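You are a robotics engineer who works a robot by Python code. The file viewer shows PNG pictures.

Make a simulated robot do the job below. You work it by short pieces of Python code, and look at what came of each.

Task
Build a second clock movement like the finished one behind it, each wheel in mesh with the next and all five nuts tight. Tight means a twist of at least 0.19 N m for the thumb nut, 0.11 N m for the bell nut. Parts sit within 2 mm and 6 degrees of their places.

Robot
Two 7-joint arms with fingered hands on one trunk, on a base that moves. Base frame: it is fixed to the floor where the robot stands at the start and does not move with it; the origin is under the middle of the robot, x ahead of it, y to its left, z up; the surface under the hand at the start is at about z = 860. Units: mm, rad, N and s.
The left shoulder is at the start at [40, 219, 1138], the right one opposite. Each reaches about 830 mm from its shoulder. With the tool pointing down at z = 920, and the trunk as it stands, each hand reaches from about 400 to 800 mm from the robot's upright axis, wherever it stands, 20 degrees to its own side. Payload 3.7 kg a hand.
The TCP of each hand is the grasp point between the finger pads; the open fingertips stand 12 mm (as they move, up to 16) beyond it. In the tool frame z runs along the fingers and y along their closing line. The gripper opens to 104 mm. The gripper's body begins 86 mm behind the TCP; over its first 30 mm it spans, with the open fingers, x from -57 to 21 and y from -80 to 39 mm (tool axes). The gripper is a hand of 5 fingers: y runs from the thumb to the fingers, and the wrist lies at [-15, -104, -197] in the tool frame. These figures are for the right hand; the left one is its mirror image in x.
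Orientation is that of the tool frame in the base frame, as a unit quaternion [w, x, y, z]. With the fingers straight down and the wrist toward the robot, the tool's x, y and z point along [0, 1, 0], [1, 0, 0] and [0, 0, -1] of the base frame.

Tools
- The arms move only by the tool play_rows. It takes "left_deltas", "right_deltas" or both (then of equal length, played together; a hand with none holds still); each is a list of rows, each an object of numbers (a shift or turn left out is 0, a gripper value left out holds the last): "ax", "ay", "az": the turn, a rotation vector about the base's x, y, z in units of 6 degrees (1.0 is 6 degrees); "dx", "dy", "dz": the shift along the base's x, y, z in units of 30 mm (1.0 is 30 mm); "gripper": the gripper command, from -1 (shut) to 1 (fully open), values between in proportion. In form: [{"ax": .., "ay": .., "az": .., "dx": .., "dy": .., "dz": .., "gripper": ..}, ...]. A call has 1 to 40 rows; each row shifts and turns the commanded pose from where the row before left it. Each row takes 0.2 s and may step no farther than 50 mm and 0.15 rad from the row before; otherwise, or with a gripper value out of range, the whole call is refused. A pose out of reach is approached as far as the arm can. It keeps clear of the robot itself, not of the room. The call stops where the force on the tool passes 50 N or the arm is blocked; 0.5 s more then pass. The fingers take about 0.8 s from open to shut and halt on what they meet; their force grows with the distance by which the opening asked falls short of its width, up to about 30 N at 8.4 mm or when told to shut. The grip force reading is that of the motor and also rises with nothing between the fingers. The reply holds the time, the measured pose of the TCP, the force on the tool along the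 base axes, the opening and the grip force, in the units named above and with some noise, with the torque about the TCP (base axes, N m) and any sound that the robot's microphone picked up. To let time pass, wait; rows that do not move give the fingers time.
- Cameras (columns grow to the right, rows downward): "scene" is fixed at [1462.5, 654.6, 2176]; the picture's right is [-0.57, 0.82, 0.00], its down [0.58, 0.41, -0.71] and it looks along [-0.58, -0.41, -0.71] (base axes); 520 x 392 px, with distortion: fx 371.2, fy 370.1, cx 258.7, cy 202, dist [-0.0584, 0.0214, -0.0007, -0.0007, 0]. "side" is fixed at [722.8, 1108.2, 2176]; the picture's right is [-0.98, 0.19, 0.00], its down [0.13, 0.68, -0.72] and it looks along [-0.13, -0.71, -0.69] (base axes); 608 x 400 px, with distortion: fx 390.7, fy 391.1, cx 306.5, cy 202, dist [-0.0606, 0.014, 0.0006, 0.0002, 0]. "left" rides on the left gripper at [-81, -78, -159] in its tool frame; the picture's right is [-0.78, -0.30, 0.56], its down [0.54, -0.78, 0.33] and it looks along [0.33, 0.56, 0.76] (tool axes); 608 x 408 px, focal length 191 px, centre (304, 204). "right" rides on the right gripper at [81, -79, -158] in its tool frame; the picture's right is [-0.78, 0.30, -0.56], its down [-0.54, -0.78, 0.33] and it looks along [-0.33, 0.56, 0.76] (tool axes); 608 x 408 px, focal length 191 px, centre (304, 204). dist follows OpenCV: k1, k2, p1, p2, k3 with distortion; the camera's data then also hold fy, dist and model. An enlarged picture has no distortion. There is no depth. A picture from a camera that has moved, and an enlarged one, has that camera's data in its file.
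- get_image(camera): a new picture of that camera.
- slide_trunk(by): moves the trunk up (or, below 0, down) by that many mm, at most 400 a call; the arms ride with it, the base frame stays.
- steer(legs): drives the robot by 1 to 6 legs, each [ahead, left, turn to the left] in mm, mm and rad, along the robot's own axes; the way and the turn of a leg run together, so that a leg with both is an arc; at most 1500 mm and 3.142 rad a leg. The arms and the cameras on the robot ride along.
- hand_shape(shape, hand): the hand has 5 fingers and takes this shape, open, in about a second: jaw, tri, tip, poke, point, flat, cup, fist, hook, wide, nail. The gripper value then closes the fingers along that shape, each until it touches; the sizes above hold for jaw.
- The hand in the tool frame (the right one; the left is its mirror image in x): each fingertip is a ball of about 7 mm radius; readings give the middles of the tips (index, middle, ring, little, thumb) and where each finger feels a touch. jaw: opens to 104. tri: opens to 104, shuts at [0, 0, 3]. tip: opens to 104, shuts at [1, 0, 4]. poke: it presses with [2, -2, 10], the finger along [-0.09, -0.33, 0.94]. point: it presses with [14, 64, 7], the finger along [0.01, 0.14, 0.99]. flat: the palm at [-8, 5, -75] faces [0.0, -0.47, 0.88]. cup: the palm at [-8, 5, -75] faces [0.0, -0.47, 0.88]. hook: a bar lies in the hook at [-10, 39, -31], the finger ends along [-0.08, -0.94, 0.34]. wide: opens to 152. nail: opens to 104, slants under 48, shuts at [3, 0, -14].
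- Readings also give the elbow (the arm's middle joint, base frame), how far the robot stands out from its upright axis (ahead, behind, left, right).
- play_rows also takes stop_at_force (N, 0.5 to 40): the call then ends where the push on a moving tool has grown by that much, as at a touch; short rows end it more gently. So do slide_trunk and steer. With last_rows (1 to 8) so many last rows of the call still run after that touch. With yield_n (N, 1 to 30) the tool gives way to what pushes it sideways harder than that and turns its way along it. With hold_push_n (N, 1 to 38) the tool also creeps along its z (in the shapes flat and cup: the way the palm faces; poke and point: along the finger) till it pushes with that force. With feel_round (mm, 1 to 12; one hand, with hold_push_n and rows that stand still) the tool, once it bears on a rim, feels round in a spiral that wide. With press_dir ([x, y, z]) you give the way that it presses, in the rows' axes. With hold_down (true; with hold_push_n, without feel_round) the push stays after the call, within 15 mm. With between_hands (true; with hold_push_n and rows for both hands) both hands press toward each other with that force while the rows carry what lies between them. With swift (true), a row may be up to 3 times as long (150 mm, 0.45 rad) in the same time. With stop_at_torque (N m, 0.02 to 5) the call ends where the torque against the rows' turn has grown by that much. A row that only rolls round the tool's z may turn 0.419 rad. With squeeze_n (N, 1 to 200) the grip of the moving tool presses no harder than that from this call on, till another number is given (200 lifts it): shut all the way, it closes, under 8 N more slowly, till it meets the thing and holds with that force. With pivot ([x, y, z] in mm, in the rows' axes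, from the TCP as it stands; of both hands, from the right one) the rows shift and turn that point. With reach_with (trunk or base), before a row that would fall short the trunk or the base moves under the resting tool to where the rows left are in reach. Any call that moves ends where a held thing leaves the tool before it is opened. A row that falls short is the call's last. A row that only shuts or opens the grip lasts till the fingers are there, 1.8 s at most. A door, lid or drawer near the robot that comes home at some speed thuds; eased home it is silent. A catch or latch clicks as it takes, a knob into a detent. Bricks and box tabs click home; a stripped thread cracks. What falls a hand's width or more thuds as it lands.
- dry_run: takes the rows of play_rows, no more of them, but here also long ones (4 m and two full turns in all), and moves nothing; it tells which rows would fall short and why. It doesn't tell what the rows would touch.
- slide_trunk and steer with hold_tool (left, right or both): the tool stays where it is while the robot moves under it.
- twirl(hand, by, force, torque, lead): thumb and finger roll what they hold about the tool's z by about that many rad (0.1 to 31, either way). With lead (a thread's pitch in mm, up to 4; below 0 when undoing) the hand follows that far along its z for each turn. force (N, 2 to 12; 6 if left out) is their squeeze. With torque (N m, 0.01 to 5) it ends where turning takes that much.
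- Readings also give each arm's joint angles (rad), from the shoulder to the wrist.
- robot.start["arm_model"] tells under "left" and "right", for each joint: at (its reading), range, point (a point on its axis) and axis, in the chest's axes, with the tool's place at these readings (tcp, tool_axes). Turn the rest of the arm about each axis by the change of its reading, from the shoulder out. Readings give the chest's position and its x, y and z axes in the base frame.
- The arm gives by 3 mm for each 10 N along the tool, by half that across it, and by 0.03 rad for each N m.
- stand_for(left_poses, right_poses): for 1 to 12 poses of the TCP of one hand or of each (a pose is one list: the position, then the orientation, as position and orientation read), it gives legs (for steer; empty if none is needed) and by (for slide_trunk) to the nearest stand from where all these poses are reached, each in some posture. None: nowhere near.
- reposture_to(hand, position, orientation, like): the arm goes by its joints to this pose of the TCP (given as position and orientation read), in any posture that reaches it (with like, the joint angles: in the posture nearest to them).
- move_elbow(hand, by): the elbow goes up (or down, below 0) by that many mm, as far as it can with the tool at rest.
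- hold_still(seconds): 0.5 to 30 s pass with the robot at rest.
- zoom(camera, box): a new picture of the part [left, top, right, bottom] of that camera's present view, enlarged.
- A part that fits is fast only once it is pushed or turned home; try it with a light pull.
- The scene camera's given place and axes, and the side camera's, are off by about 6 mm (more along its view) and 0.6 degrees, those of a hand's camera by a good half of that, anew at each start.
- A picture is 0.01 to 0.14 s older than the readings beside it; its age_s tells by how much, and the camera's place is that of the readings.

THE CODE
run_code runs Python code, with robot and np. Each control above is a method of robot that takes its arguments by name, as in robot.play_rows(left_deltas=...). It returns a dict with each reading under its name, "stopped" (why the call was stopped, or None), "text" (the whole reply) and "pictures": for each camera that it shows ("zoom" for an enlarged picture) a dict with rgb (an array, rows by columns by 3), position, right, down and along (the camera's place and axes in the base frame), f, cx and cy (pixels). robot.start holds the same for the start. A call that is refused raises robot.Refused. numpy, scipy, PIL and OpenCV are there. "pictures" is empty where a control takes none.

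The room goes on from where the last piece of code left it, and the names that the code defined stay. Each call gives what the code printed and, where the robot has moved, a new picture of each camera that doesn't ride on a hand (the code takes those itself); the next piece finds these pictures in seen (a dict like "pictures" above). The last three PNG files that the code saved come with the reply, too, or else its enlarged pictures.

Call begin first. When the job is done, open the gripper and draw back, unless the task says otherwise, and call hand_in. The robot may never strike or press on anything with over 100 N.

Request:
begin()

```text
The code runs in /workdir/runs/start0.
time: 0.0
left_position: [398.4, 248.0, 1174.0]
left_orientation: [0.002, 0.708, 0.706, 0.0]
left_ft_force: [-0.1, -1.1, 0.1]
left_ft_torque: [0.0, -0.01, 0.02]
left_finger_gap: 103.7
left_finger_force: 0.0
left_shape: jaw
left_fingertips: [[-6.2, 58.7, 3.0], [10.8, 58.4, 3.9], [28.1, 59.8, 0.3], [42.0, 57.5, -19.0], [0.2, -58.2, 2.4]]
left_joint angles: [-0.234, 2.239, 0.806, 2.051, 1.862, -1.237, 0.93]
left_elbow: [102.6, 456.0, 1334.9]
right_position: [468.7, -95.8, 1119.3]
right_orientation: [0.002, 0.707, 0.707, 0.001]
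right_ft_force: [-0.2, 0.1, 0.2]
right_ft_torque: [0.01, 0.03, 0.0]
right_finger_gap: 103.5
right_finger_force: 0.0
right_shape: jaw
right_fingertips: [[6.2, 57.9, 2.8], [-10.4, 58.5, 4.4], [-27.9, 58.7, -0.4], [-43.4, 57.3, -18.7], [-0.6, -59.4, 2.1]]
right_joint angles: [1.852, 0.639, -1.316, 1.913, -1.831, 1.688, -1.915]
right_elbow: [293.2, -394.3, 1219.0]
trunk travel left (down, up): [-375.0, 96.0]
robot x, y, heading: [-3.3, 2.7, 0.0]
stands out: [544.0, 364.0, 553.0, 446.0]
chest position: [-6.5, 14.1, 1138.8]
chest axes: [[1.0, -0.0003, 0.0053], [0.0003, 0.9999, -0.0125], [-0.0052, 0.0125, 0.9999]]
at 0 s; pictures: scene, side
```

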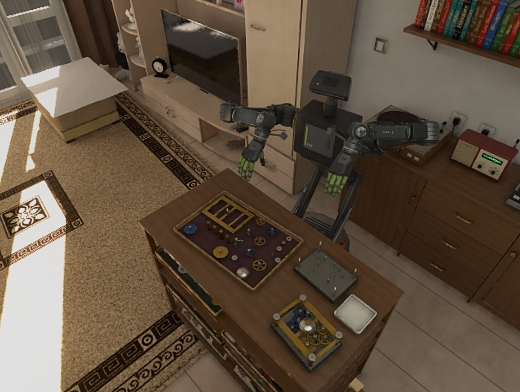

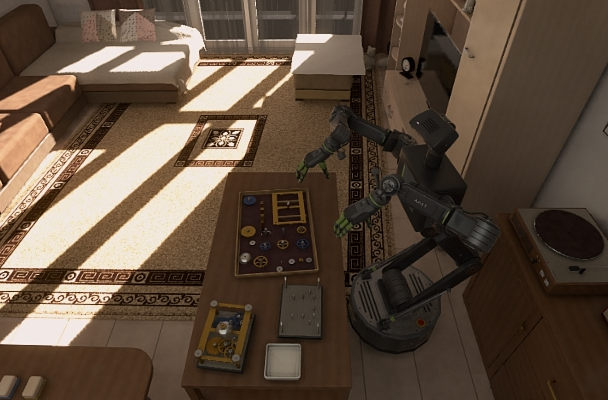

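```python
from PIL import Image
import cv2
def save(p,name):
    Image.fromarray(p['rgb']).save(name)
print(robot.start.keys())
print(robot.start['arm_model'])
z=robot.zoom(camera='side',box=[225,180,330,285]); print(z.keys()); print({k:v for k,v in z['pictures']['zoom'].items() if k!='rgb'}, z['pictures']['zoom']['rgb'].shape)
save(z['pictures']['zoom'],'a.png')
z=robot.zoom(camera='side',box=[185,275,335,390]);save(z['pictures']['zoom'],'b.png')
z=robot.zoom(camera='scene',box=[260,230,390,380]);save(z['pictures']['zoom'],'c.png')
```

```text
dict_keys(['stopped', 'text', 'time', 'left_position', 'left_orientation', 'left_ft_force', 'left_ft_torque', 'left_finger_gap', 'left_finger_force', 'left_shape', 'left_fingertips', 'left_joint angles', 'left_elbow', 'right_position', 'right_orientation', 'right_ft_force', 'right_ft_torque', 'right_finger_gap', 'right_finger_force', 'right_shape', 'right_fingertips', 'right_joint angles', 'right_elbow', 'trunk travel left (down, up)', 'robot x, y, heading', 'stands out', 'chest position', 'chest axes', 'pictures', 'arm_model'])
{'left': {'at': [-0.23387, 2.23908, 0.80669, 2.05111, 1.86192, -1.23726, 0.93044], 'range': [[-1.15192, 2.96706], [-0.40143, 2.56563], [-2.56563, 2.56563], [0.03491, 2.51327], [-2.86234, 2.86234], [-2.00713, 2.00713], [-3.00197, 3.00197]], 'point': [[46.0, 136.4, 0.6], [46.0, 205.0, 1.5], [60.0, 278.9, 59.7], [108.7, 442.5, 203.2], [179.4, 380.8, 222.7], [308.3, 229.5, 233.7], [341.0, 230.4, 189.5]], 'axis': [[-0.0001, -0.9999, -0.0125], [0.9716, 0.0029, -0.2368], [-0.1468, -0.7773, -0.6118], [0.5729, 0.4374, -0.6932], [-0.6473, 0.7602, -0.0553], [-0.646, -0.5857, -0.4895], [-0.5942, -0.0168, 0.8042]], 'slides': [False, False, False, False, False, False, False], 'tcp': [410.8, 218.7, 35.2], 'tool_axes': [[0.0017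, 0.9998, 0.0221], [1.0, -0.0015, -0.0096], [-0.0095, 0.0221, -0.9997]]}, 'right': {'at': [1.85197, 0.63966, -1.31685, 1.91288, -1.8305, 1.68756, -1.91463], 'range': [[-1.15192, 2.96706], [-0.40143, 2.56563], [-2.56563, 2.56563], [0.03491, 2.51327], [-2.86234, 2.86234], [-2.00713, 2.00713], [-3.00197, 3.00197]], 'point': [[46.0, -164.8, -3.1], [46.0, -233.3, -4.0], [119.4, -290.4, 16.1], [300.6, -408.1, 71.1], [337.2, -327.2, 107.3], [377.0, -142.5, 169.9], [409.8, -141.5, 125.7]], 'axis': [[-0.0001, -0.9999, -0.0125], [0.2724, 0.012, -0.9621], [0.7719, -0.5996, 0.2111], [-0.408, -0.2126, 0.8879], [0.2003, 0.928, 0.3143], [-0.7561, 0.3504, -0.5528], [0.5955, 0.0179, -0.8032]], 'slides': [False, False, False, False, False, False, False], 'tcp': [479.9, -123.0, -27.8], 'tool_axes': [[0.0008, 0.9997, 0.0229], [1.0, -0.0007, -0.0079], [-0.0079, 0.0229, -0.9997]]}}
dict_keys(['stopped', 'text', '3.76 times; it has an f, cx and cy of its own', 'pictures'])
{'position': array([ 722.8, 1108.2, 2176. ]), 'right': array([-0.9827,  0.1853,  0.    ]), 'down': array([ 0.1288,  0.6829, -0.7191]), 'along': array([-0.1333, -0.7066, -0.6949]), 'f': 1470.6, 'cx': 413.8, 'cy': 83.0, 'age_s': 0.045} (397, 608, 3)
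at 0 s; pictures: a.png, b.png, c.png
```

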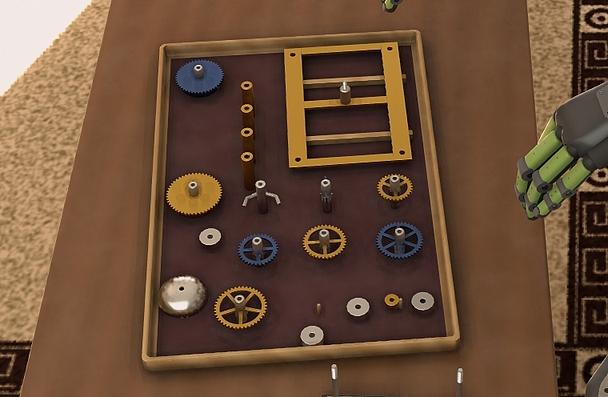

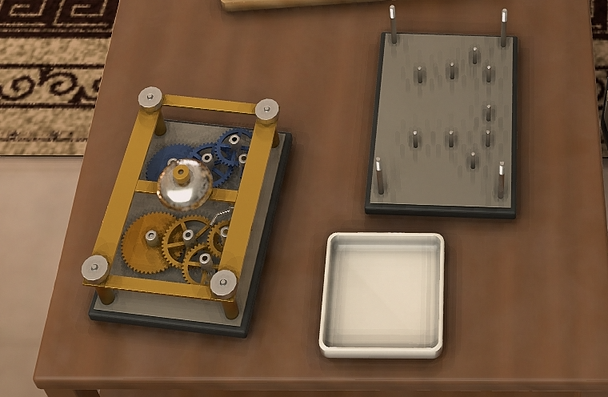

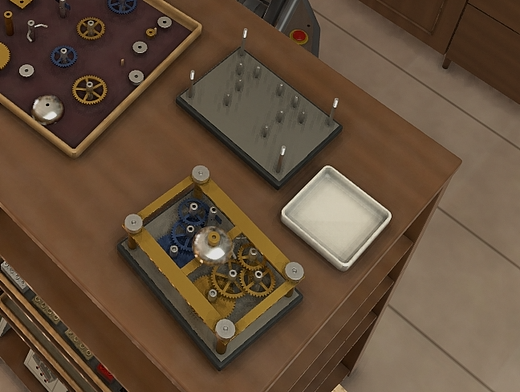

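```python
def Z(cam,box,name=None,scale=1):
    z=robot.zoom(camera=cam,box=box)['pictures']['zoom']
    if name:
        im=Image.fromarray(z['rgb'])
        if scale!=1: im=im.resize((int(im.width*scale),int(im.height*scale)),Image.LANCZOS)
        im.save(name)
    return z
z1=Z('side',[180,300,275,375],'a.png',2)
z2=Z('scene',[265,288,350,373],'b.png',2)
l=robot.get_image(camera='left')['pictures']['left']; r=robot.get_image(camera='right')['pictures']['right']
Image.fromarray(np.vstack([l['rgb'],r['rgb']])).save('c.png')
print({k:v for k,v in l.items() if k!='rgb'})
print({k:v for k,v in r.items() if k!='rgb'})
print({k:v for k,v in robot.start['pictures']['side'].items() if k!='rgb'})
```

```text
{'position': array([ 317.5,  167. , 1332.2]), 'right': array([-0.2968, -0.7774, -0.5546]), 'down': array([-0.7753,  0.5352, -0.3353]), 'along': array([ 0.5576,  0.3304, -0.7615]), 'f': 191.4, 'cx': 304.0, 'cy': 204.0, 'age_s': 0.026}
{'position': array([ 388.2,  -14.8, 1279.3]), 'right': array([ 0.2947, -0.7751,  0.559 ]), 'down': array([-0.7754, -0.5358, -0.3342]), 'along': array([ 0.5585, -0.3349, -0.7588]), 'f': 191.4, 'cx': 304.0, 'cy': 204.0, 'age_s': 0.04}
{'position': array([ 722.8, 1108.2, 2176. ]), 'right': array([-0.9827,  0.1853,  0.    ]), 'down': array([ 0.1288,  0.6829, -0.7191]), 'along': array([-0.1333, -0.7066, -0.6949]), 'f': 390.7, 'cx': 306.5, 'cy': 202.0, 'fy': 391.1, 'dist': array([-0.0606,  0.014 ,  0.0006,  0.0002,  0.    ]), 'model': 'radial', 'age_s': 0.045}
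at 0 s; pictures: a.png, b.png, c.png
```

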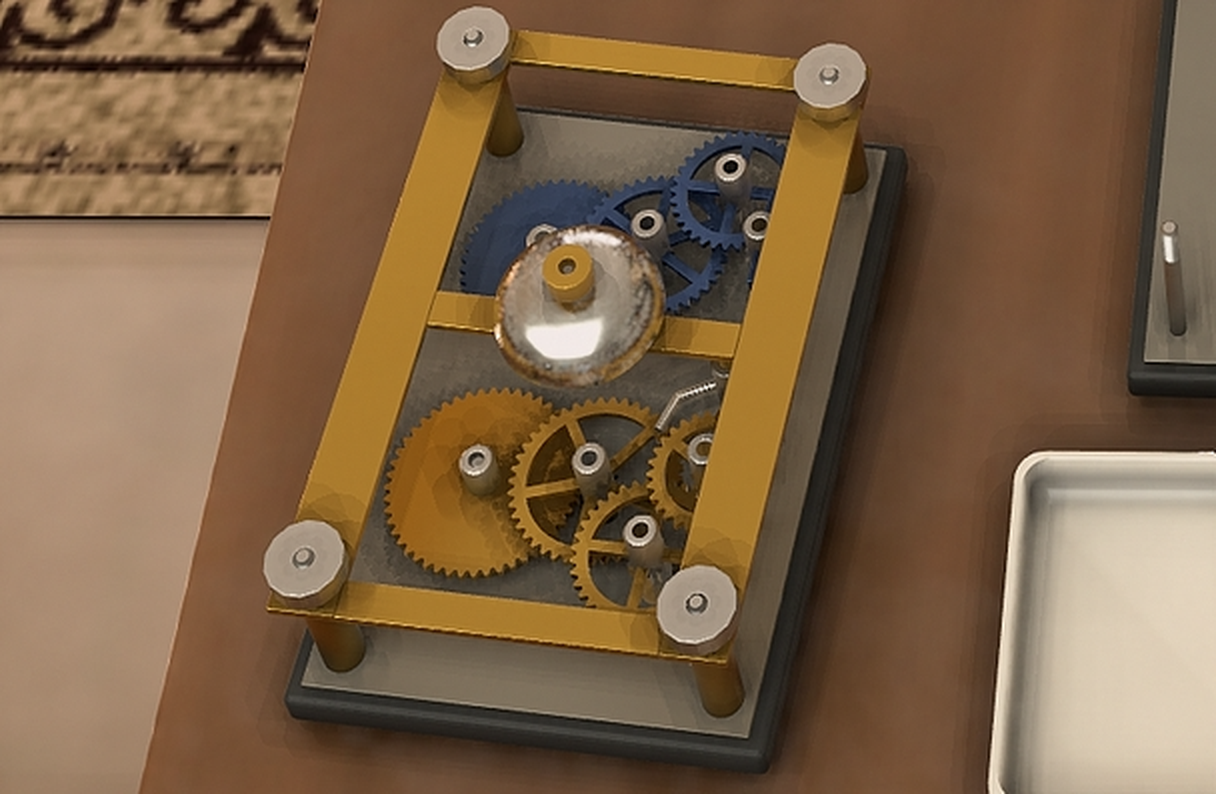

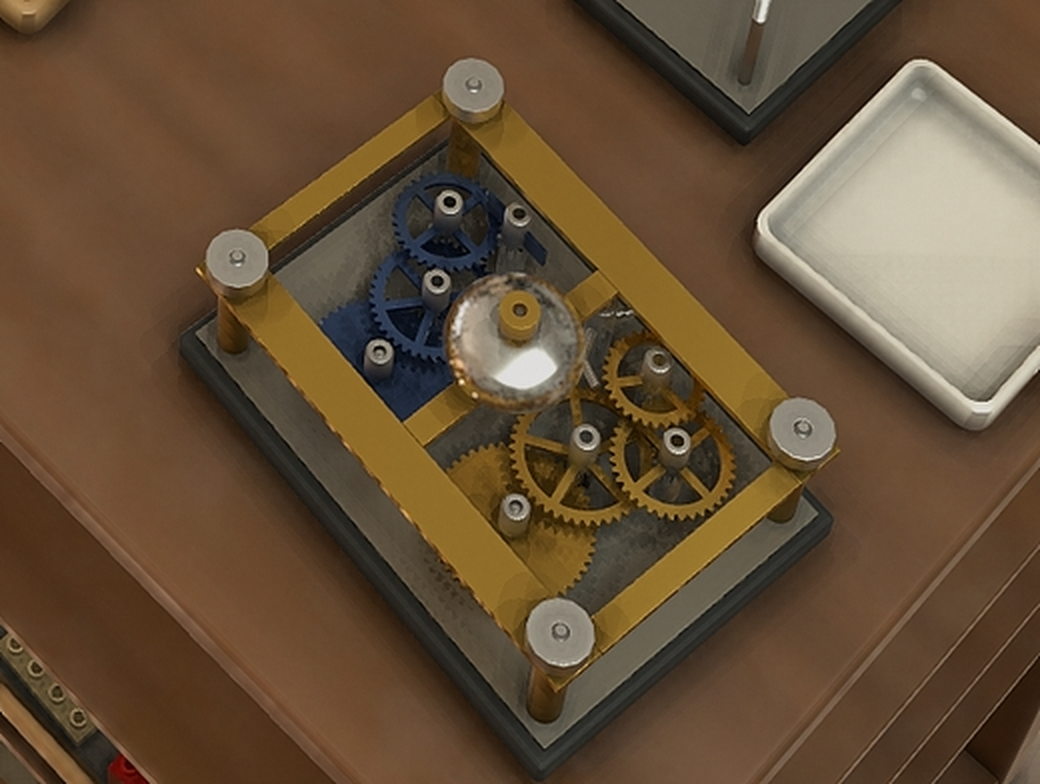

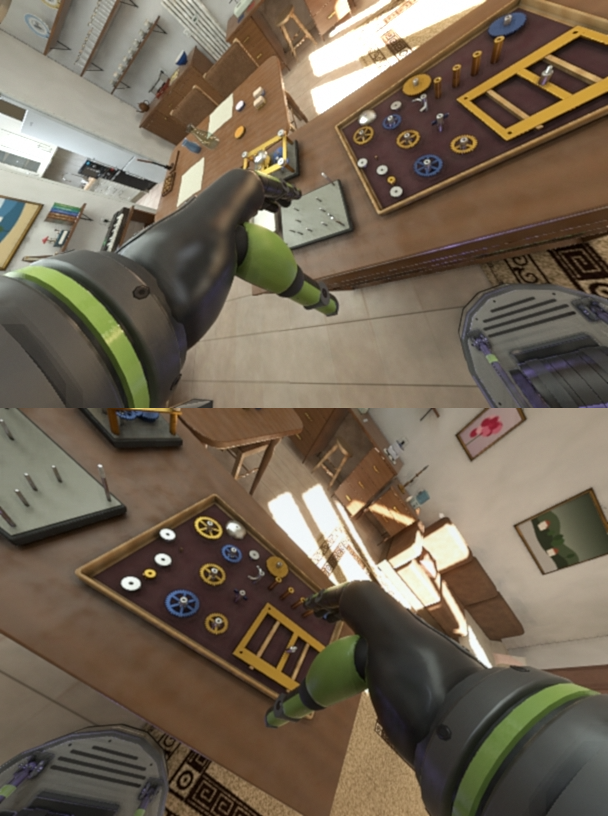

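```python
z3=Z('side',[228,222,323,284],'a.png',2)
z4=Z('side',[228,182,323,244],'b.png',2)
z5=Z('scene',[215,205,305,290],'c.png',2)
```

```text
at 0 s; pictures: a.png, b.png, c.png
```

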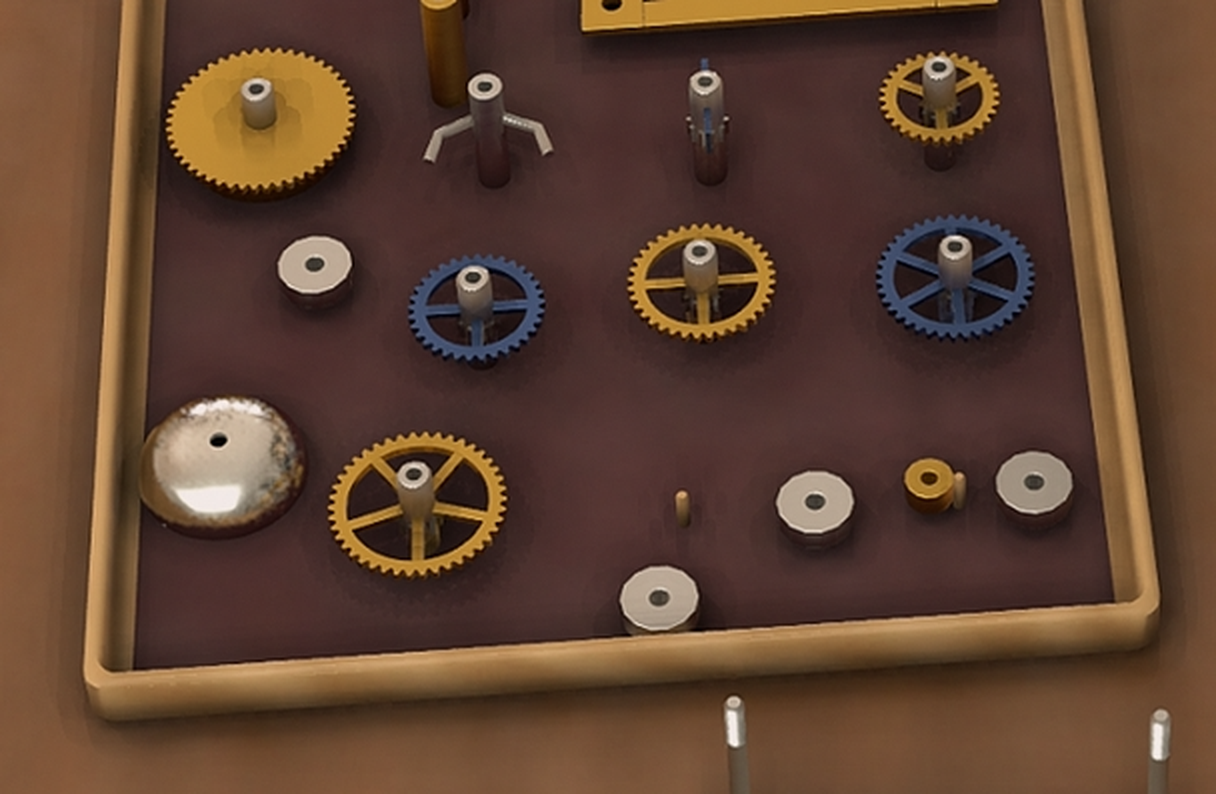

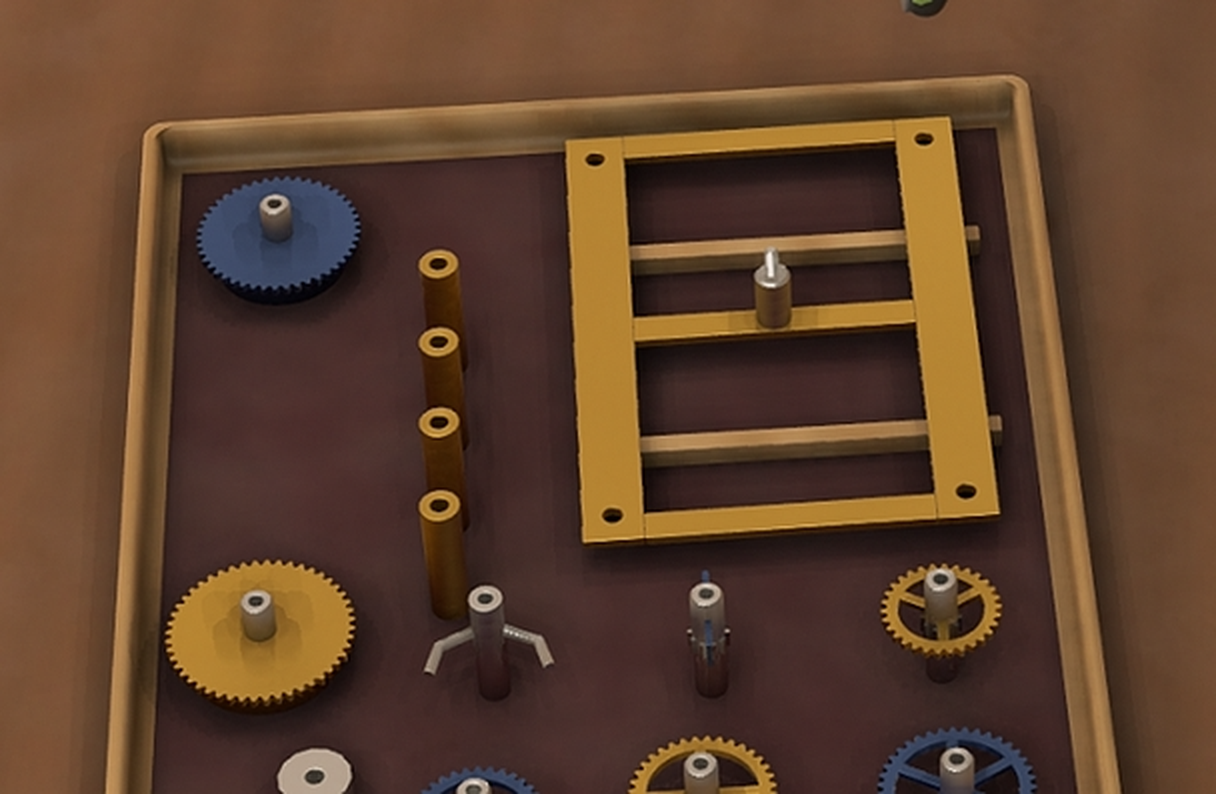

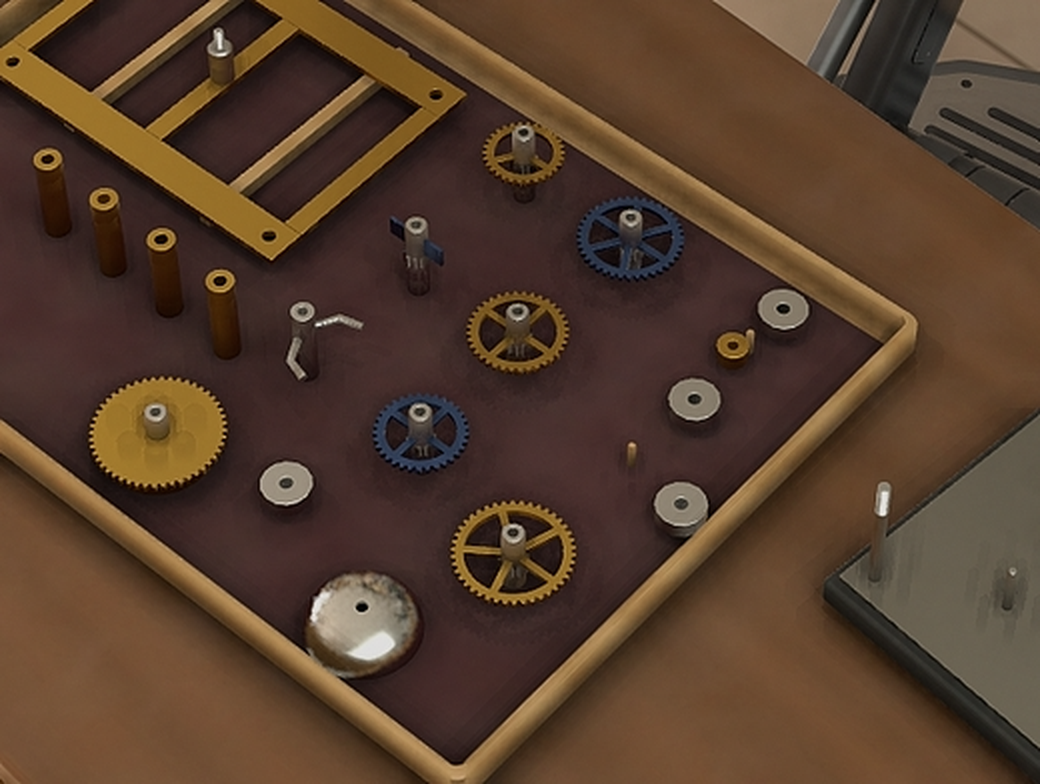

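```python
from scipy.spatial.transform import Rotation as Rot
def ray(p,u,v):
    d=np.array(p['along'])+np.array(p['right'])*(u-p['cx'])/p['f']+np.array(p['down'])*(v-p['cy'])/p['f']
    return np.array(p['position'],float), d/np.linalg.norm(d)
def proj(p,X):
    X=np.asarray(X,float)-p['position']
    a=X@p['along']
    return np.stack([p['cx']+p['f']*(X@p['right'])/a, p['cy']+p['f']*(X@p['down'])/a],-1)
def onz(p,u,v,z):
    o,d=ray(p,u,v); return o+d*(z-o[2])/d[2]
def tri(obs):
    A=np.zeros((3,3));b=np.zeros(3);R=[]
    for p,u,v in obs:
        o,d=ray(p,u,v);M=np.eye(3)-np.outer(d,d);A+=M;b+=M@o;R.append((o,M))
    X=np.linalg.solve(A,b)
    return X,[round(float(np.linalg.norm(M@(X-o))),2) for o,M in R]
np.set_printoptions(precision=2,suppress=True,linewidth=160)
z6=Z('side',[255,274,350,342],'a.png',2)
z7=Z('scene',[285,235,365,310],'b.png',2)
def h(u): return (u+0.5)/2-0.5
pairs={'brass barrel':((256,90),(155,412)),'anchor':((485,87),(302,312)),'fly':((705,81),(416,224)),'esc':((939,67),(523,131)),'blue4':((473,277),(420,411)),'brass4':((699,251),(517,312)),'blue6':((955,246),(630,217)),'brass5':((414,473),(513,533)),'bell':((218,440),(362,606)),'nutA':((315,264),(287,483)),'nutB':((659,598),(681,503)),'nutC':((815,501),(694,399)),'nutD':((1033,482),(783,309)),'bellnut':((929,478),(732,345)),'pil':((440,-5),(220,280)),'post1':((734,703),(883,487))}
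for k,(a,b) in pairs.items():
    print(k,*tri([(z3,h(a[0]),h(a[1])),(z5,h(b[0]),h(b[1]))]))
```

```text
brass barrel [763.75 -35.23 931.46] [4.05, 4.05]
anchor [688.66  -6.6  948.78] [4.01, 4.01]
fly [616.98   7.1  952.25] [3.78, 3.78]
esc [539.87  15.73 953.48] [3.25, 3.25]
blue4 [701.52  70.7  944.99] [4.11, 4.11]
brass4 [628.98  74.01 945.74] [4.11, 4.11]
blue6 [546.99  83.29 941.61] [3.72, 3.72]
brass5 [728.33 140.93 938.47] [4.67, 4.67]
bell [787.96 101.2  919.59] [4.38, 4.38]
nutA [751.49  30.94 915.44] [4.44, 4.44]
nutB [658.75 185.77 917.24] [4.13, 4.13]
nutC [605.63 158.55 917.92] [4.21, 4.21]
nutD [537.12 164.99 919.72] [3.95, 3.95]
bellnut [568.8  156.32 918.4 ] [3.9, 3.9]
pil [698.8  -46.76 953.68] [3.58, 3.58]
post1 [646.5  278.46 987.99] [4.33, 4.33]
at 0 s; pictures: a.png, b.png
```

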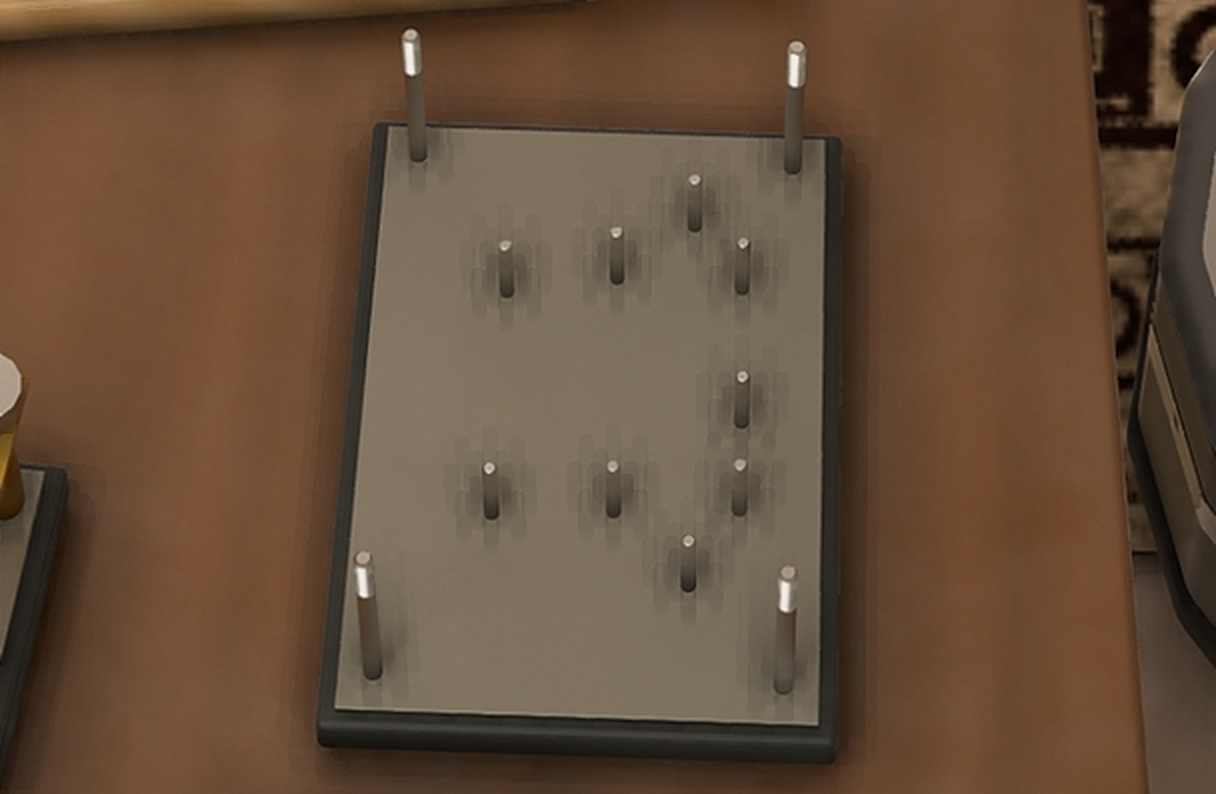

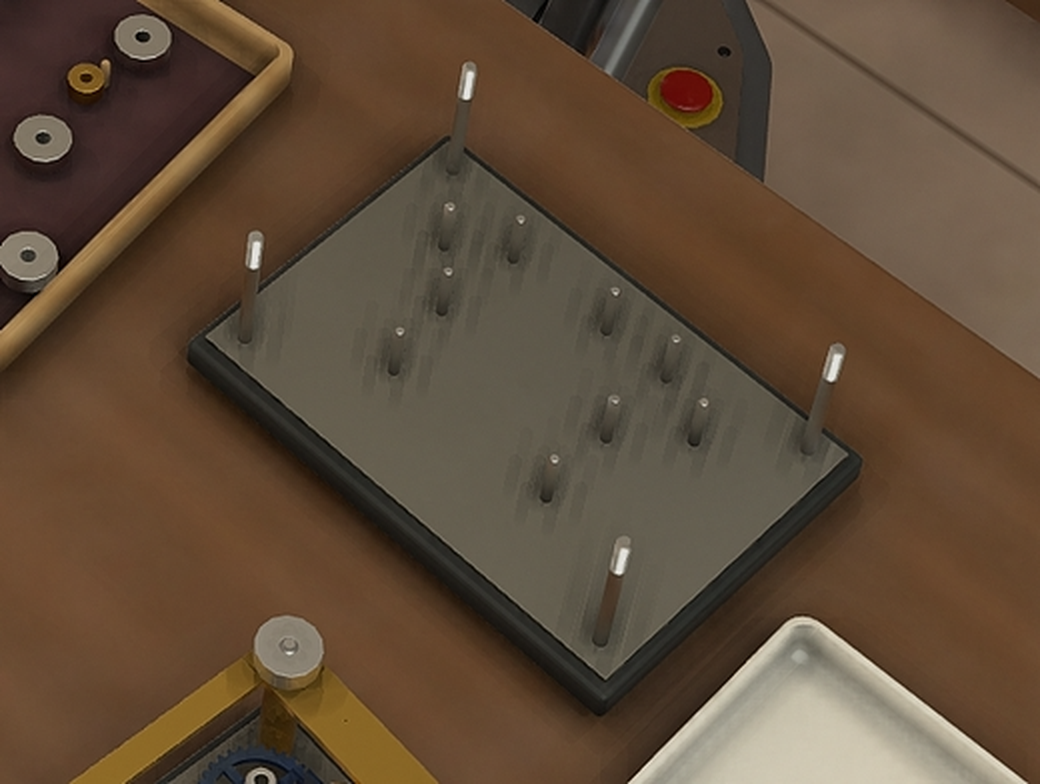

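```python
import time
t=time.time(); z=Z('left',[250,150,351,218]); print(time.time()-t, {k:v for k,v in z.items() if k!='rgb'}, z['rgb'].shape)
r=robot.hand_shape(shape='tip',hand='left'); print(r['text'])
r=robot.play_rows(left_deltas=[{'gripper':-0.6}]); print(r['text'])
print(r['pictures'].keys())
l=robot.get_image(camera='left')['pictures']['left']
Z('left',[220,150,420,330],'a.png',2)
Z('side',[320,190,400,250],'b.png',2)
Z('scene',[305,150,375,210],'c.png',2)
```

```text
0.5415897369384766 {'position': array([ 317.5,  167. , 1332.2]), 'right': array([-0.3 , -0.78, -0.55]), 'down': array([-0.78,  0.54, -0.34]), 'along': array([ 0.56,  0.33, -0.76]), 'f': 1148.2, 'cx': 325.0, 'cy': 324.0, 'age_s': 0.026} (408, 608, 3)
time: 0.9
left_position: [398.7, 248.3, 1172.4]
left_orientation: [0.002, 0.708, 0.706, 0.0]
left_ft_force: [-0.4, -0.1, 0.3]
left_ft_torque: [0.01, 0.01, -0.01]
left_finger_gap: 102.7
left_finger_force: 0.2
left_shape: tip
left_fingertips: [[-1.3, 57.9, 3.1], [8.6, -2.9, -42.8], [25.2, -7.1, -52.0], [37.6, -9.5, -54.8], [0.2, -58.2, 2.4]]
left_joint angles: [-0.234, 2.239, 0.806, 2.054, 1.861, -1.234, 0.934]
left_elbow: [102.6, 456.0, 1334.9]
right_position: [468.3, -95.9, 1119.1]
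right_orientation: [0.003, 0.707, 0.707, 0.001]
right_ft_force: [0.2, 0.4, -0.5]
right_ft_torque: [0.03, -0.02, 0.03]
right_finger_gap: 103.5
right_finger_force: 0.1
right_shape: jaw
right_fingertips: [[6.2, 57.9, 2.8], [-10.4, 58.5, 4.4], [-27.9, 58.7, -0.4], [-43.4, 57.3, -18.7], [-0.6, -59.4, 2.1]]
right_joint angles: [1.852, 0.639, -1.318, 1.915, -1.833, 1.688, -1.915]
right_elbow: [293.2, -394.3, 1219.0]
trunk travel left (down, up): [-375.0, 96.0]
robot x, y, heading: [-3.5, 2.8, 0.0]
stands out: [544.0, 364.0, 553.0, 446.0]
chest position: [-6.8, 14.2, 1138.8]
chest axes: [[1.0, -0.0005, 0.0053], [0.0006, 0.9999, -0.0124], [-0.0053, 0.0124, 0.9999]]
time: 3.5
left_position: [400.5, 245.4, 1173.3]
left_orientation: [0.002, 0.708, 0.706, 0.0]
left_ft_force: [0.3, 0.5, 0.1]
left_mean force: [-0.02, 0.01, -0.03]
left_ft_torque: [0.01, 0.02, -0.04]
left_finger_gap: 21.5
left_finger_force: 0.1
left_shape: tip
left_fingertips: [[-0.4, 16.8, 4.1], [8.5, -2.9, -47.2], [24.2, -7.3, -54.9], [37.3, -8.3, -62.2], [0.0, -17.9, 3.1]]
left_joint angles: [-0.239, 2.246, 0.806, 2.051, 1.861, -1.229, 0.935]
left_elbow: [103.5, 456.0, 1340.0]
right_position: [468.5, -96.3, 1119.2]
right_orientation: [0.003, 0.707, 0.707, 0.001]
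right_ft_force: [-1.0, 0.3, 0.2]
right_mean force: [-0.02, -0.06, 0.05]
right_ft_torque: [0.0, -0.01, -0.02]
right_finger_gap: 103.5
right_finger_force: 0.1
right_shape: jaw
right_fingertips: [[6.2, 57.9, 2.8], [-10.4, 58.5, 4.4], [-27.9, 58.7, -0.4], [-43.4, 57.3, -18.7], [-0.6, -59.4, 2.1]]
right_joint angles: [1.852, 0.641, -1.318, 1.915, -1.833, 1.688, -1.915]
right_elbow: [293.2, -394.3, 1219.0]
left joints allow a turn about the tool's z of: [2.618, -1.396]
trunk travel left (down, up): [-375.0, 96.0]
robot x, y, heading: [-3.4, 2.7, 0.0]
stands out: [544.0, 364.0, 552.0, 446.0]
chest position: [-6.6, 14.0, 1138.8]
chest axes: [[1.0, -0.0004, 0.0053], [0.0005, 0.9999, -0.0123], [-0.0053, 0.0123, 0.9999]]
dict_keys([])
at 4 s; pictures: scene, side, a.png, b.png, c.png
```

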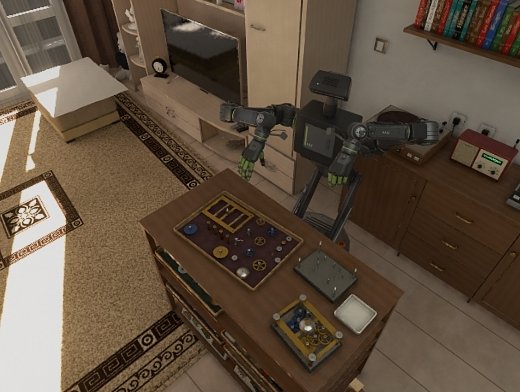

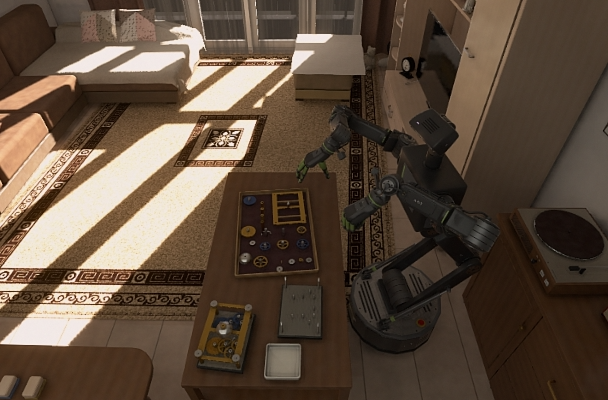

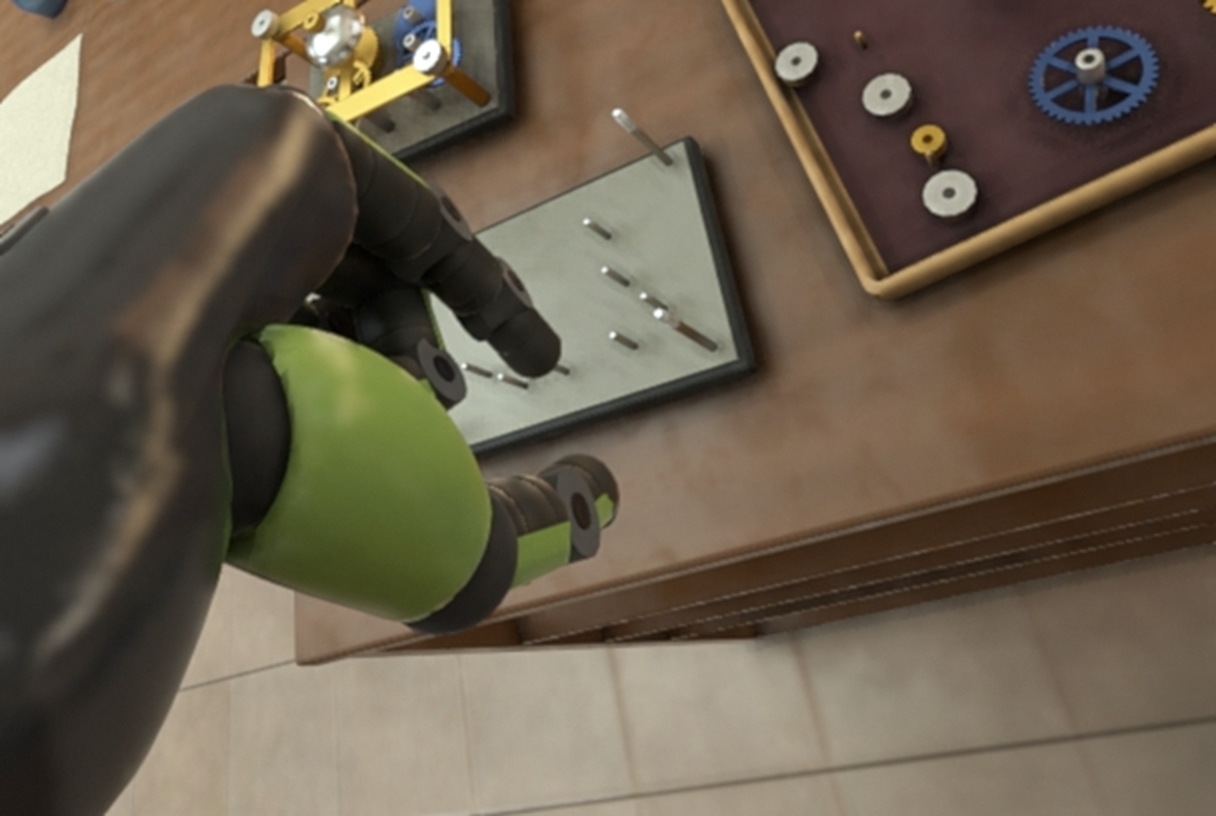

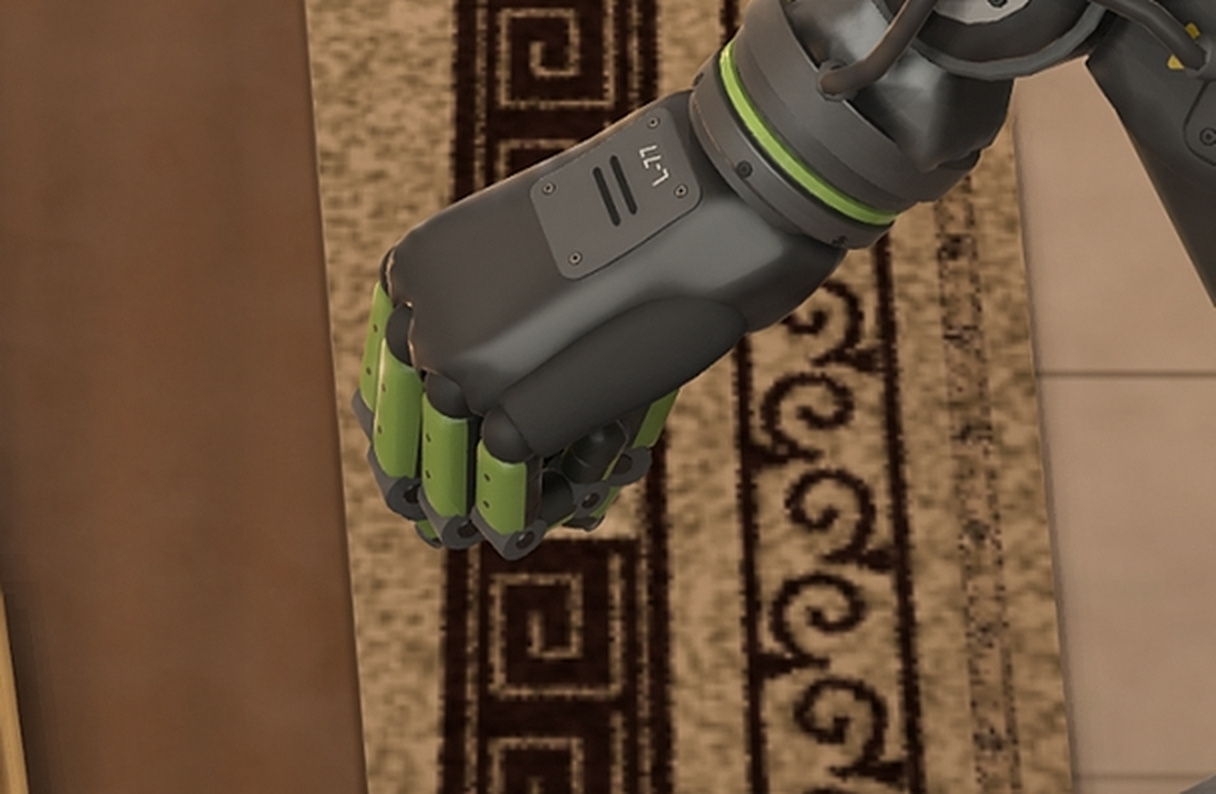

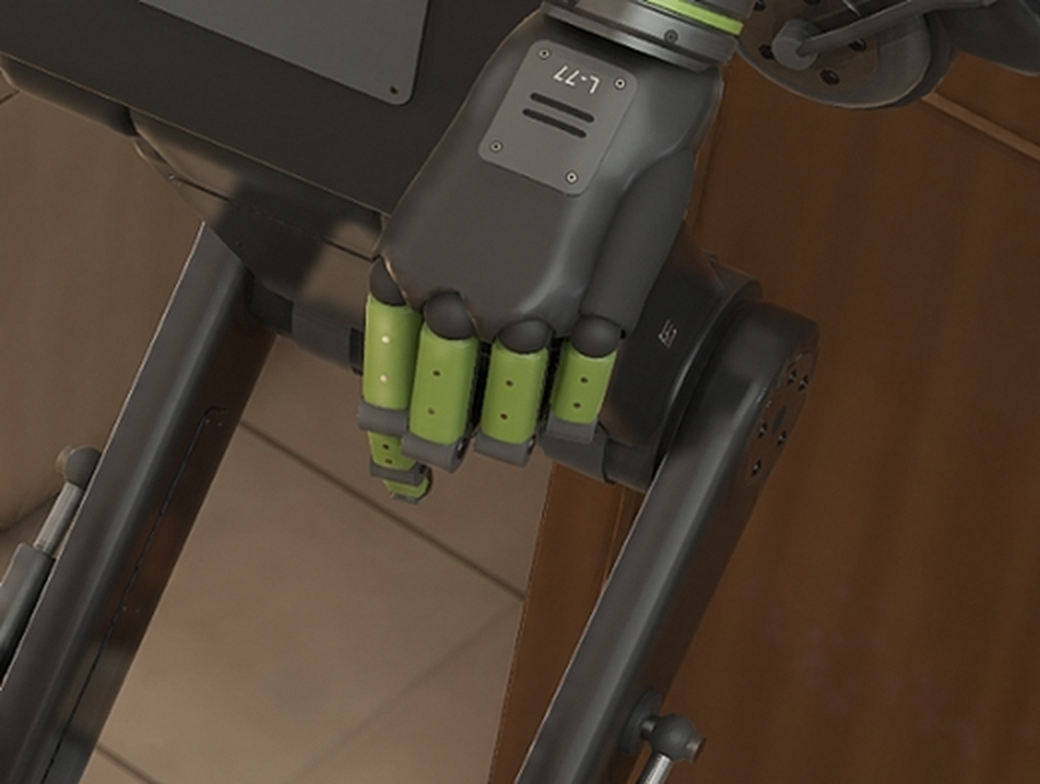

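```python
lib = r'''
import numpy as np, cv2, time
from PIL import Image
from scipy.spatial.transform import Rotation as Rot
R0=np.array([[0,1,0],[1,0,0],[0,0,-1.]]).T
def Ry(deg): return Rot.from_euler('z',deg,degrees=True).as_matrix()@R0
def q2R(q): return Rot.from_quat([q[1],q[2],q[3],q[0]]).as_matrix()
def R2q(R):
    q=Rot.from_matrix(R).as_quat(); return [float(q[3]),float(q[0]),float(q[1]),float(q[2])]
def upd(r):
    global S
    S=r
    if r.get('stopped'): print('STOPPED:',r['stopped'])
    for ln in r['text'].split('\n'):
        k=ln.split(':')[0]
        if not (k.startswith('left') or k.startswith('right') or k in('time','trunk travel left (down, up)','robot x, y, heading','stands out','chest position','chest axes')): print('  >>',ln)
    return r
def P(h): return np.array(S[h+'_position'],float)
def RR(h): return q2R(S[h+'_orientation'])
def yawof(R):
    M=R@R0.T; return np.degrees(np.arctan2(M[1,0]-M[0,1],M[0,0]+M[1,1]))
def st(h):
    R=RR(h)
    print(h,'p',P(h),'yaw %.1f'%yawof(R),'zaxis',np.round(R[:,2],3).tolist(),'F',S.get(h+'_mean force',S[h+'_ft_force']),'T',S[h+'_ft_torque'],'gap',S[h+'_finger_gap'],'gf',S[h+'_finger_force'],'t',S['time'])
def mkrows(d,rv=(0,0,0),step=25,astep=0.12,grip=None,nmin=1):
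    d=np.array(d,float);rv=np.array(rv,float)
    n=max(nmin,int(np.ceil(np.linalg.norm(d)/step)),int(np.ceil(np.linalg.norm(rv)/astep)))
    a=rv/n/np.radians(6);s=d/n/30
    row=dict(dx=float(s[0]),dy=float(s[1]),dz=float(s[2]),ax=float(a[0]),ay=float(a[1]),az=float(a[2]))
    if grip is not None: row['gripper']=grip
    return [dict(row) for _ in range(n)]
def play(h,rows,**kw):
    for i in range(0,len(rows),40):
        r=upd(robot.play_rows(**{h+'_deltas':rows[i:i+40]},**kw))
        if r.get('stopped'): break
    return r
def delta(h,p,R=None):
    d=np.array(p,float)-P(h)
    rv=np.zeros(3) if R is None else Rot.from_matrix(R@RR(h).T).as_rotvec()
    return d,rv
def goto(h,p,R=None,step=25,astep=0.12,**kw):
    d,rv=delta(h,p,R)
    return play(h,mkrows(d,rv,step,astep),**kw)
def dry(h,p,R=None):
    d,rv=delta(h,p,R)
    return robot.dry_run(**{h+'_deltas':mkrows(d,rv,45,0.14)})['text']
def still(t=0.5): return upd(robot.hold_still(seconds=t))
def g4(gap): return float(np.clip(gap/52.-1,-1,1))
def vcam(pos,target,f,W,H,up=(0,0,1)):
    a=np.array(target,float)-pos;a/=np.linalg.norm(a)
    r=np.cross(a,up);r/=np.linalg.norm(r);d=np.cross(a,r)
    return dict(position=np.array(pos,float),right=r,down=d,along=a,f=f,cx=(W-1)/2,cy=(H-1)/2)
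def Kof(p): return np.array([[p['f'],0,p['cx']],[0,p['f'],p['cy']],[0,0,1.]])
def Cof(p): return np.array([p['right'],p['down'],p['along']])
'''
open('lib.py','w').write(lib); exec(lib)
S=r
print(dry('left',[560,380,1040],Ry(0)))
goto('left',[560,380,1060],Ry(0)); st('left')
still(); st('left')
for i in range(3):
    l=robot.get_image(camera='left')['pictures']['left']; print(l['position'],np.round(l['along'],4).tolist(), ((l['position']-P('left'))@RR('left')))
    still(); st('left')
Image.fromarray(l['rgb']).resize((1216,816),Image.LANCZOS).save('a.png')
```

```text
every row is in reach
left fingertips at the last pose, as now bent (base frame): [[576.0, 380.0, 1035.0], [556.0, 389.0, 1086.0], [553.0, 405.0, 1094.0], [552.0, 417.0, 1101.0], [541.0, 380.0, 1036.0]]
left p [ 558.4  380.7 1059.8] yaw -0.2 zaxis [0.003, -0.003, -1.0] F [0.1, -0.2, -0.4] T [0.03, 0.02, -0.01] gap 21.5 gf 0.1 t 6.1
left p [ 558.5  380.6 1059.6] yaw -0.2 zaxis [-0.004, 0.001, -1.0] F [-0.13, -0.08, 0.03] T [0.01, -0.04, 0.05] gap 21.5 gf 0.0 t 6.6
[ 478.9  300.  1219.4] [0.5553, 0.3344, -0.7615] [ -80.6   -80.05 -159.58]
left p [ 558.5  380.5 1059.7] yaw -0.2 zaxis [-0.004, 0.001, -1.0] F [0.01, 0.11, -0.16] T [0.01, 0.01, -0.04] gap 21.5 gf 0.0 t 7.1
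[ 478.8  299.9 1219.5] [0.5554, 0.3343, -0.7614] [ -80.6   -80.15 -159.57]
left p [ 558.5  380.5 1059.7] yaw -0.2 zaxis [-0.004, 0.001, -1.0] F [0.08, 0.38, 0.02] T [0.0, 0.02, -0.01] gap 21.5 gf 0.1 t 7.6
[ 478.8  299.9 1219.5] [0.5554, 0.3343, -0.7614] [ -80.6   -80.15 -159.57]
left p [ 558.5  380.5 1059.7] yaw -0.2 zaxis [-0.004, 0.001, -1.0] F [0.11, 0.47, -0.05] T [0.02, 0.02, 0.0] gap 21.5 gf 0.0 t 8.2
at 8 s; pictures: scene, side, a.png
```

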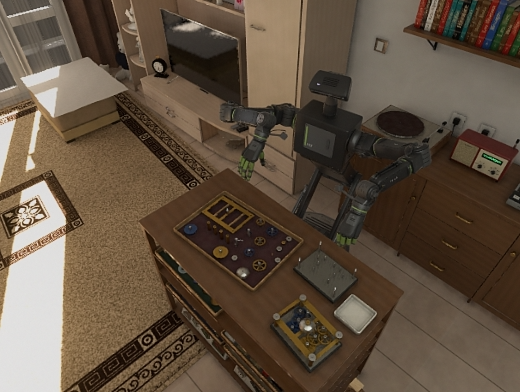

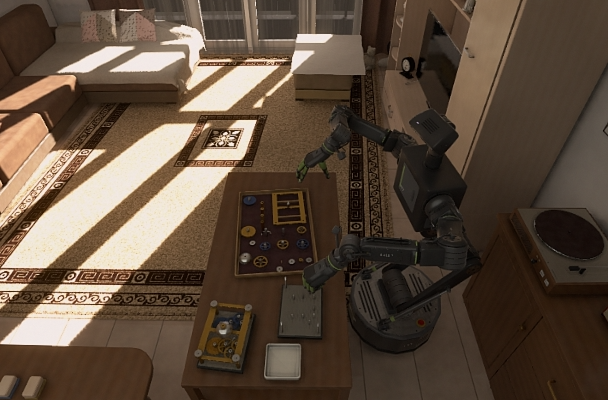

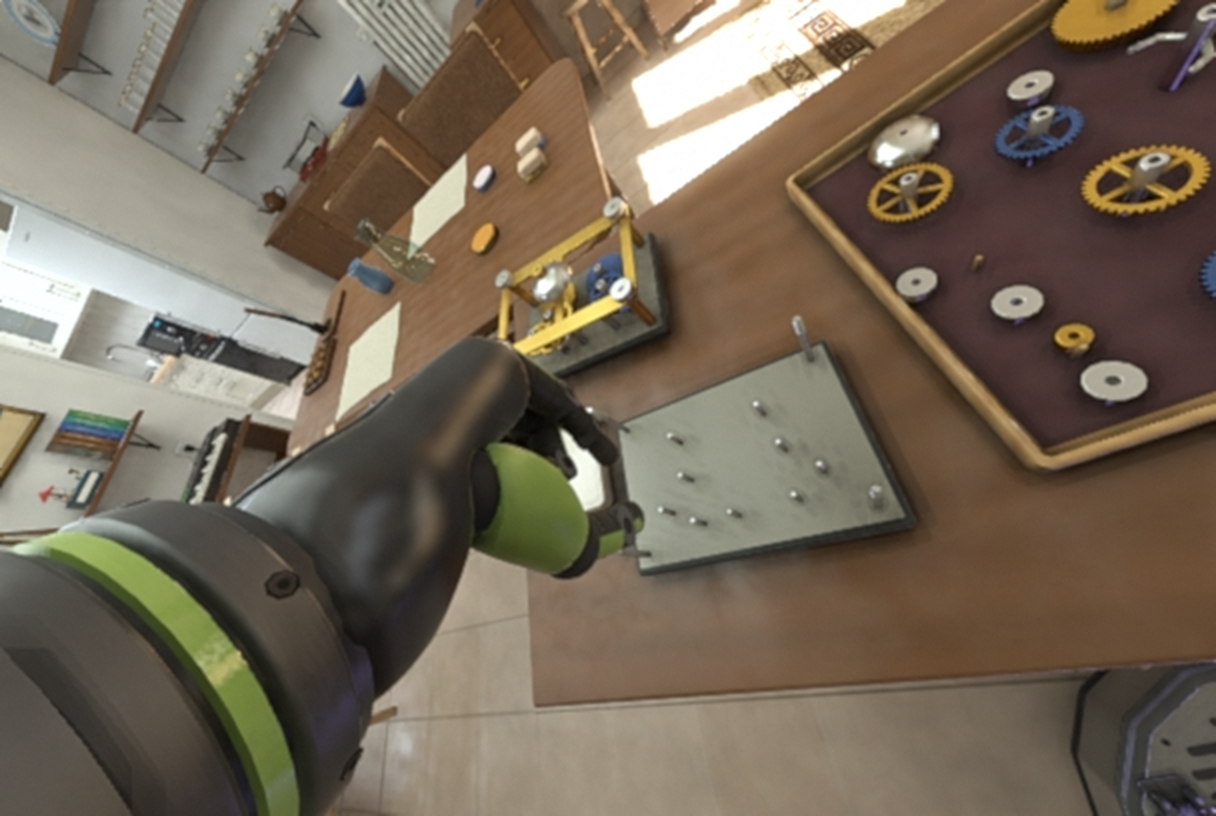

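```python
lib2 = r'''
SZ={'left':(608,408),'right':(608,408),'side':(608,400),'scene':(520,392)}
def rawproj(p,D):
    a=D@p['along'];x=(D@p['right'])/a;y=(D@p['down'])/a
    if 'dist' in p:
        k1,k2,p1,p2,k3=p['dist'];r2=x*x+y*y;s=1+k1*r2+k2*r2*r2
        x,y=x*s+2*p1*x*y+p2*(r2+2*x*x),y*s+p1*(r2+2*y*y)+2*p2*x*y
    return p['cx']+p['f']*x,p['cy']+p.get('fy',p['f'])*y,a
def view(cam,target,mm=120,W=1000,H=800,up=(0,0,1),name=None,maxt=16):
    """virtual pinhole view centred on target; mm = width of field at the target. given (uncalibrated) camera data"""
    p=robot.get_image(camera=cam)['pictures'][cam]
    pos=np.array(p['position'],float);dist=np.linalg.norm(np.array(target)-pos)
    V=vcam(pos,target,W*dist/mm,W,H,up)
    uu,vv=np.meshgrid(np.arange(W),np.arange(H))
    D=(V['along']+V['right']*((uu-V['cx'])/V['f'])[...,None]+V['down']*((vv-V['cy'])/V['f'])[...,None]).astype(np.float32)
    x,y,a=rawproj(p,D);w,h=SZ[cam]
    ok=(a>0.05)&(x>=0)&(x<=w)&(y>=0)&(y<=h)
    out=np.zeros((H,W,3),np.uint8)
    if ok.any():
        x0,x1,y0,y1=x[ok].min(),x[ok].max(),y[ok].min(),y[ok].max()
        for mag in (6,5,4,3,2,1.5):
            tw,th=w/mag,h/mag
            nx=int(np.ceil((x1-x0)/(tw-6)));ny=int(np.ceil((y1-y0)/(th-6)))
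            if nx*ny<=maxt: break
        best=np.zeros((H,W),np.float32)
        for i in range(nx):
            for j in range(ny):
                cx=x0+(x1-x0)*(i+.5)/nx;cy=y0+(y1-y0)*(j+.5)/ny
                l=float(np.clip(cx-tw/2,0,w-tw));t=float(np.clip(cy-th/2,0,h-th))
                if not (ok&(x>l)&(x<l+tw)&(y>t)&(y<t+th)).any(): continue
                z=robot.zoom(camera=cam,box=[int(round(l)),int(round(t)),min(w,int(round(l+tw))),min(h,int(round(t+th)))])['pictures']['zoom']
                zx,zy,za=rawproj(z,D);zh,zw=z['rgb'].shape[:2]
                zx=(zx-0.5).astype(np.float32);zy=(zy-0.5).astype(np.float32)
                m=np.minimum(np.minimum(zx,zw-1-zx),np.minimum(zy,zh-1-zy));m[za<0.05]=-1
                im=cv2.remap(z['rgb'],zx,zy,cv2.INTER_CUBIC)
                s=m>best;out[s]=im[s];best[s]=m[s]
    V['rgb']=out;V['cam']=cam;V['raw']={k:v for k,v in p.items() if k!='rgb'}
    if cam in('left','right'): V['tcp']=P(cam);V['R']=RR(cam)
    V['base']=S['robot x, y, heading']
    if name: Image.fromarray(out).save(name)
    return V
'''
open('lib2.py','w').write(lib2); exec(lib2)
t=time.time()
V={}
V['p1']=view('left',[560,375,885],mm=270,W=1200,H=900,up=(1,0,0),name='a.png')
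V['t1']=view('left',[620,110,890],mm=270,W=1200,H=900,up=(0,0,1),name='b.png')
print(time.time()-t)
```

```text
12.37380313873291
at 8 s; pictures: a.png, b.png
```

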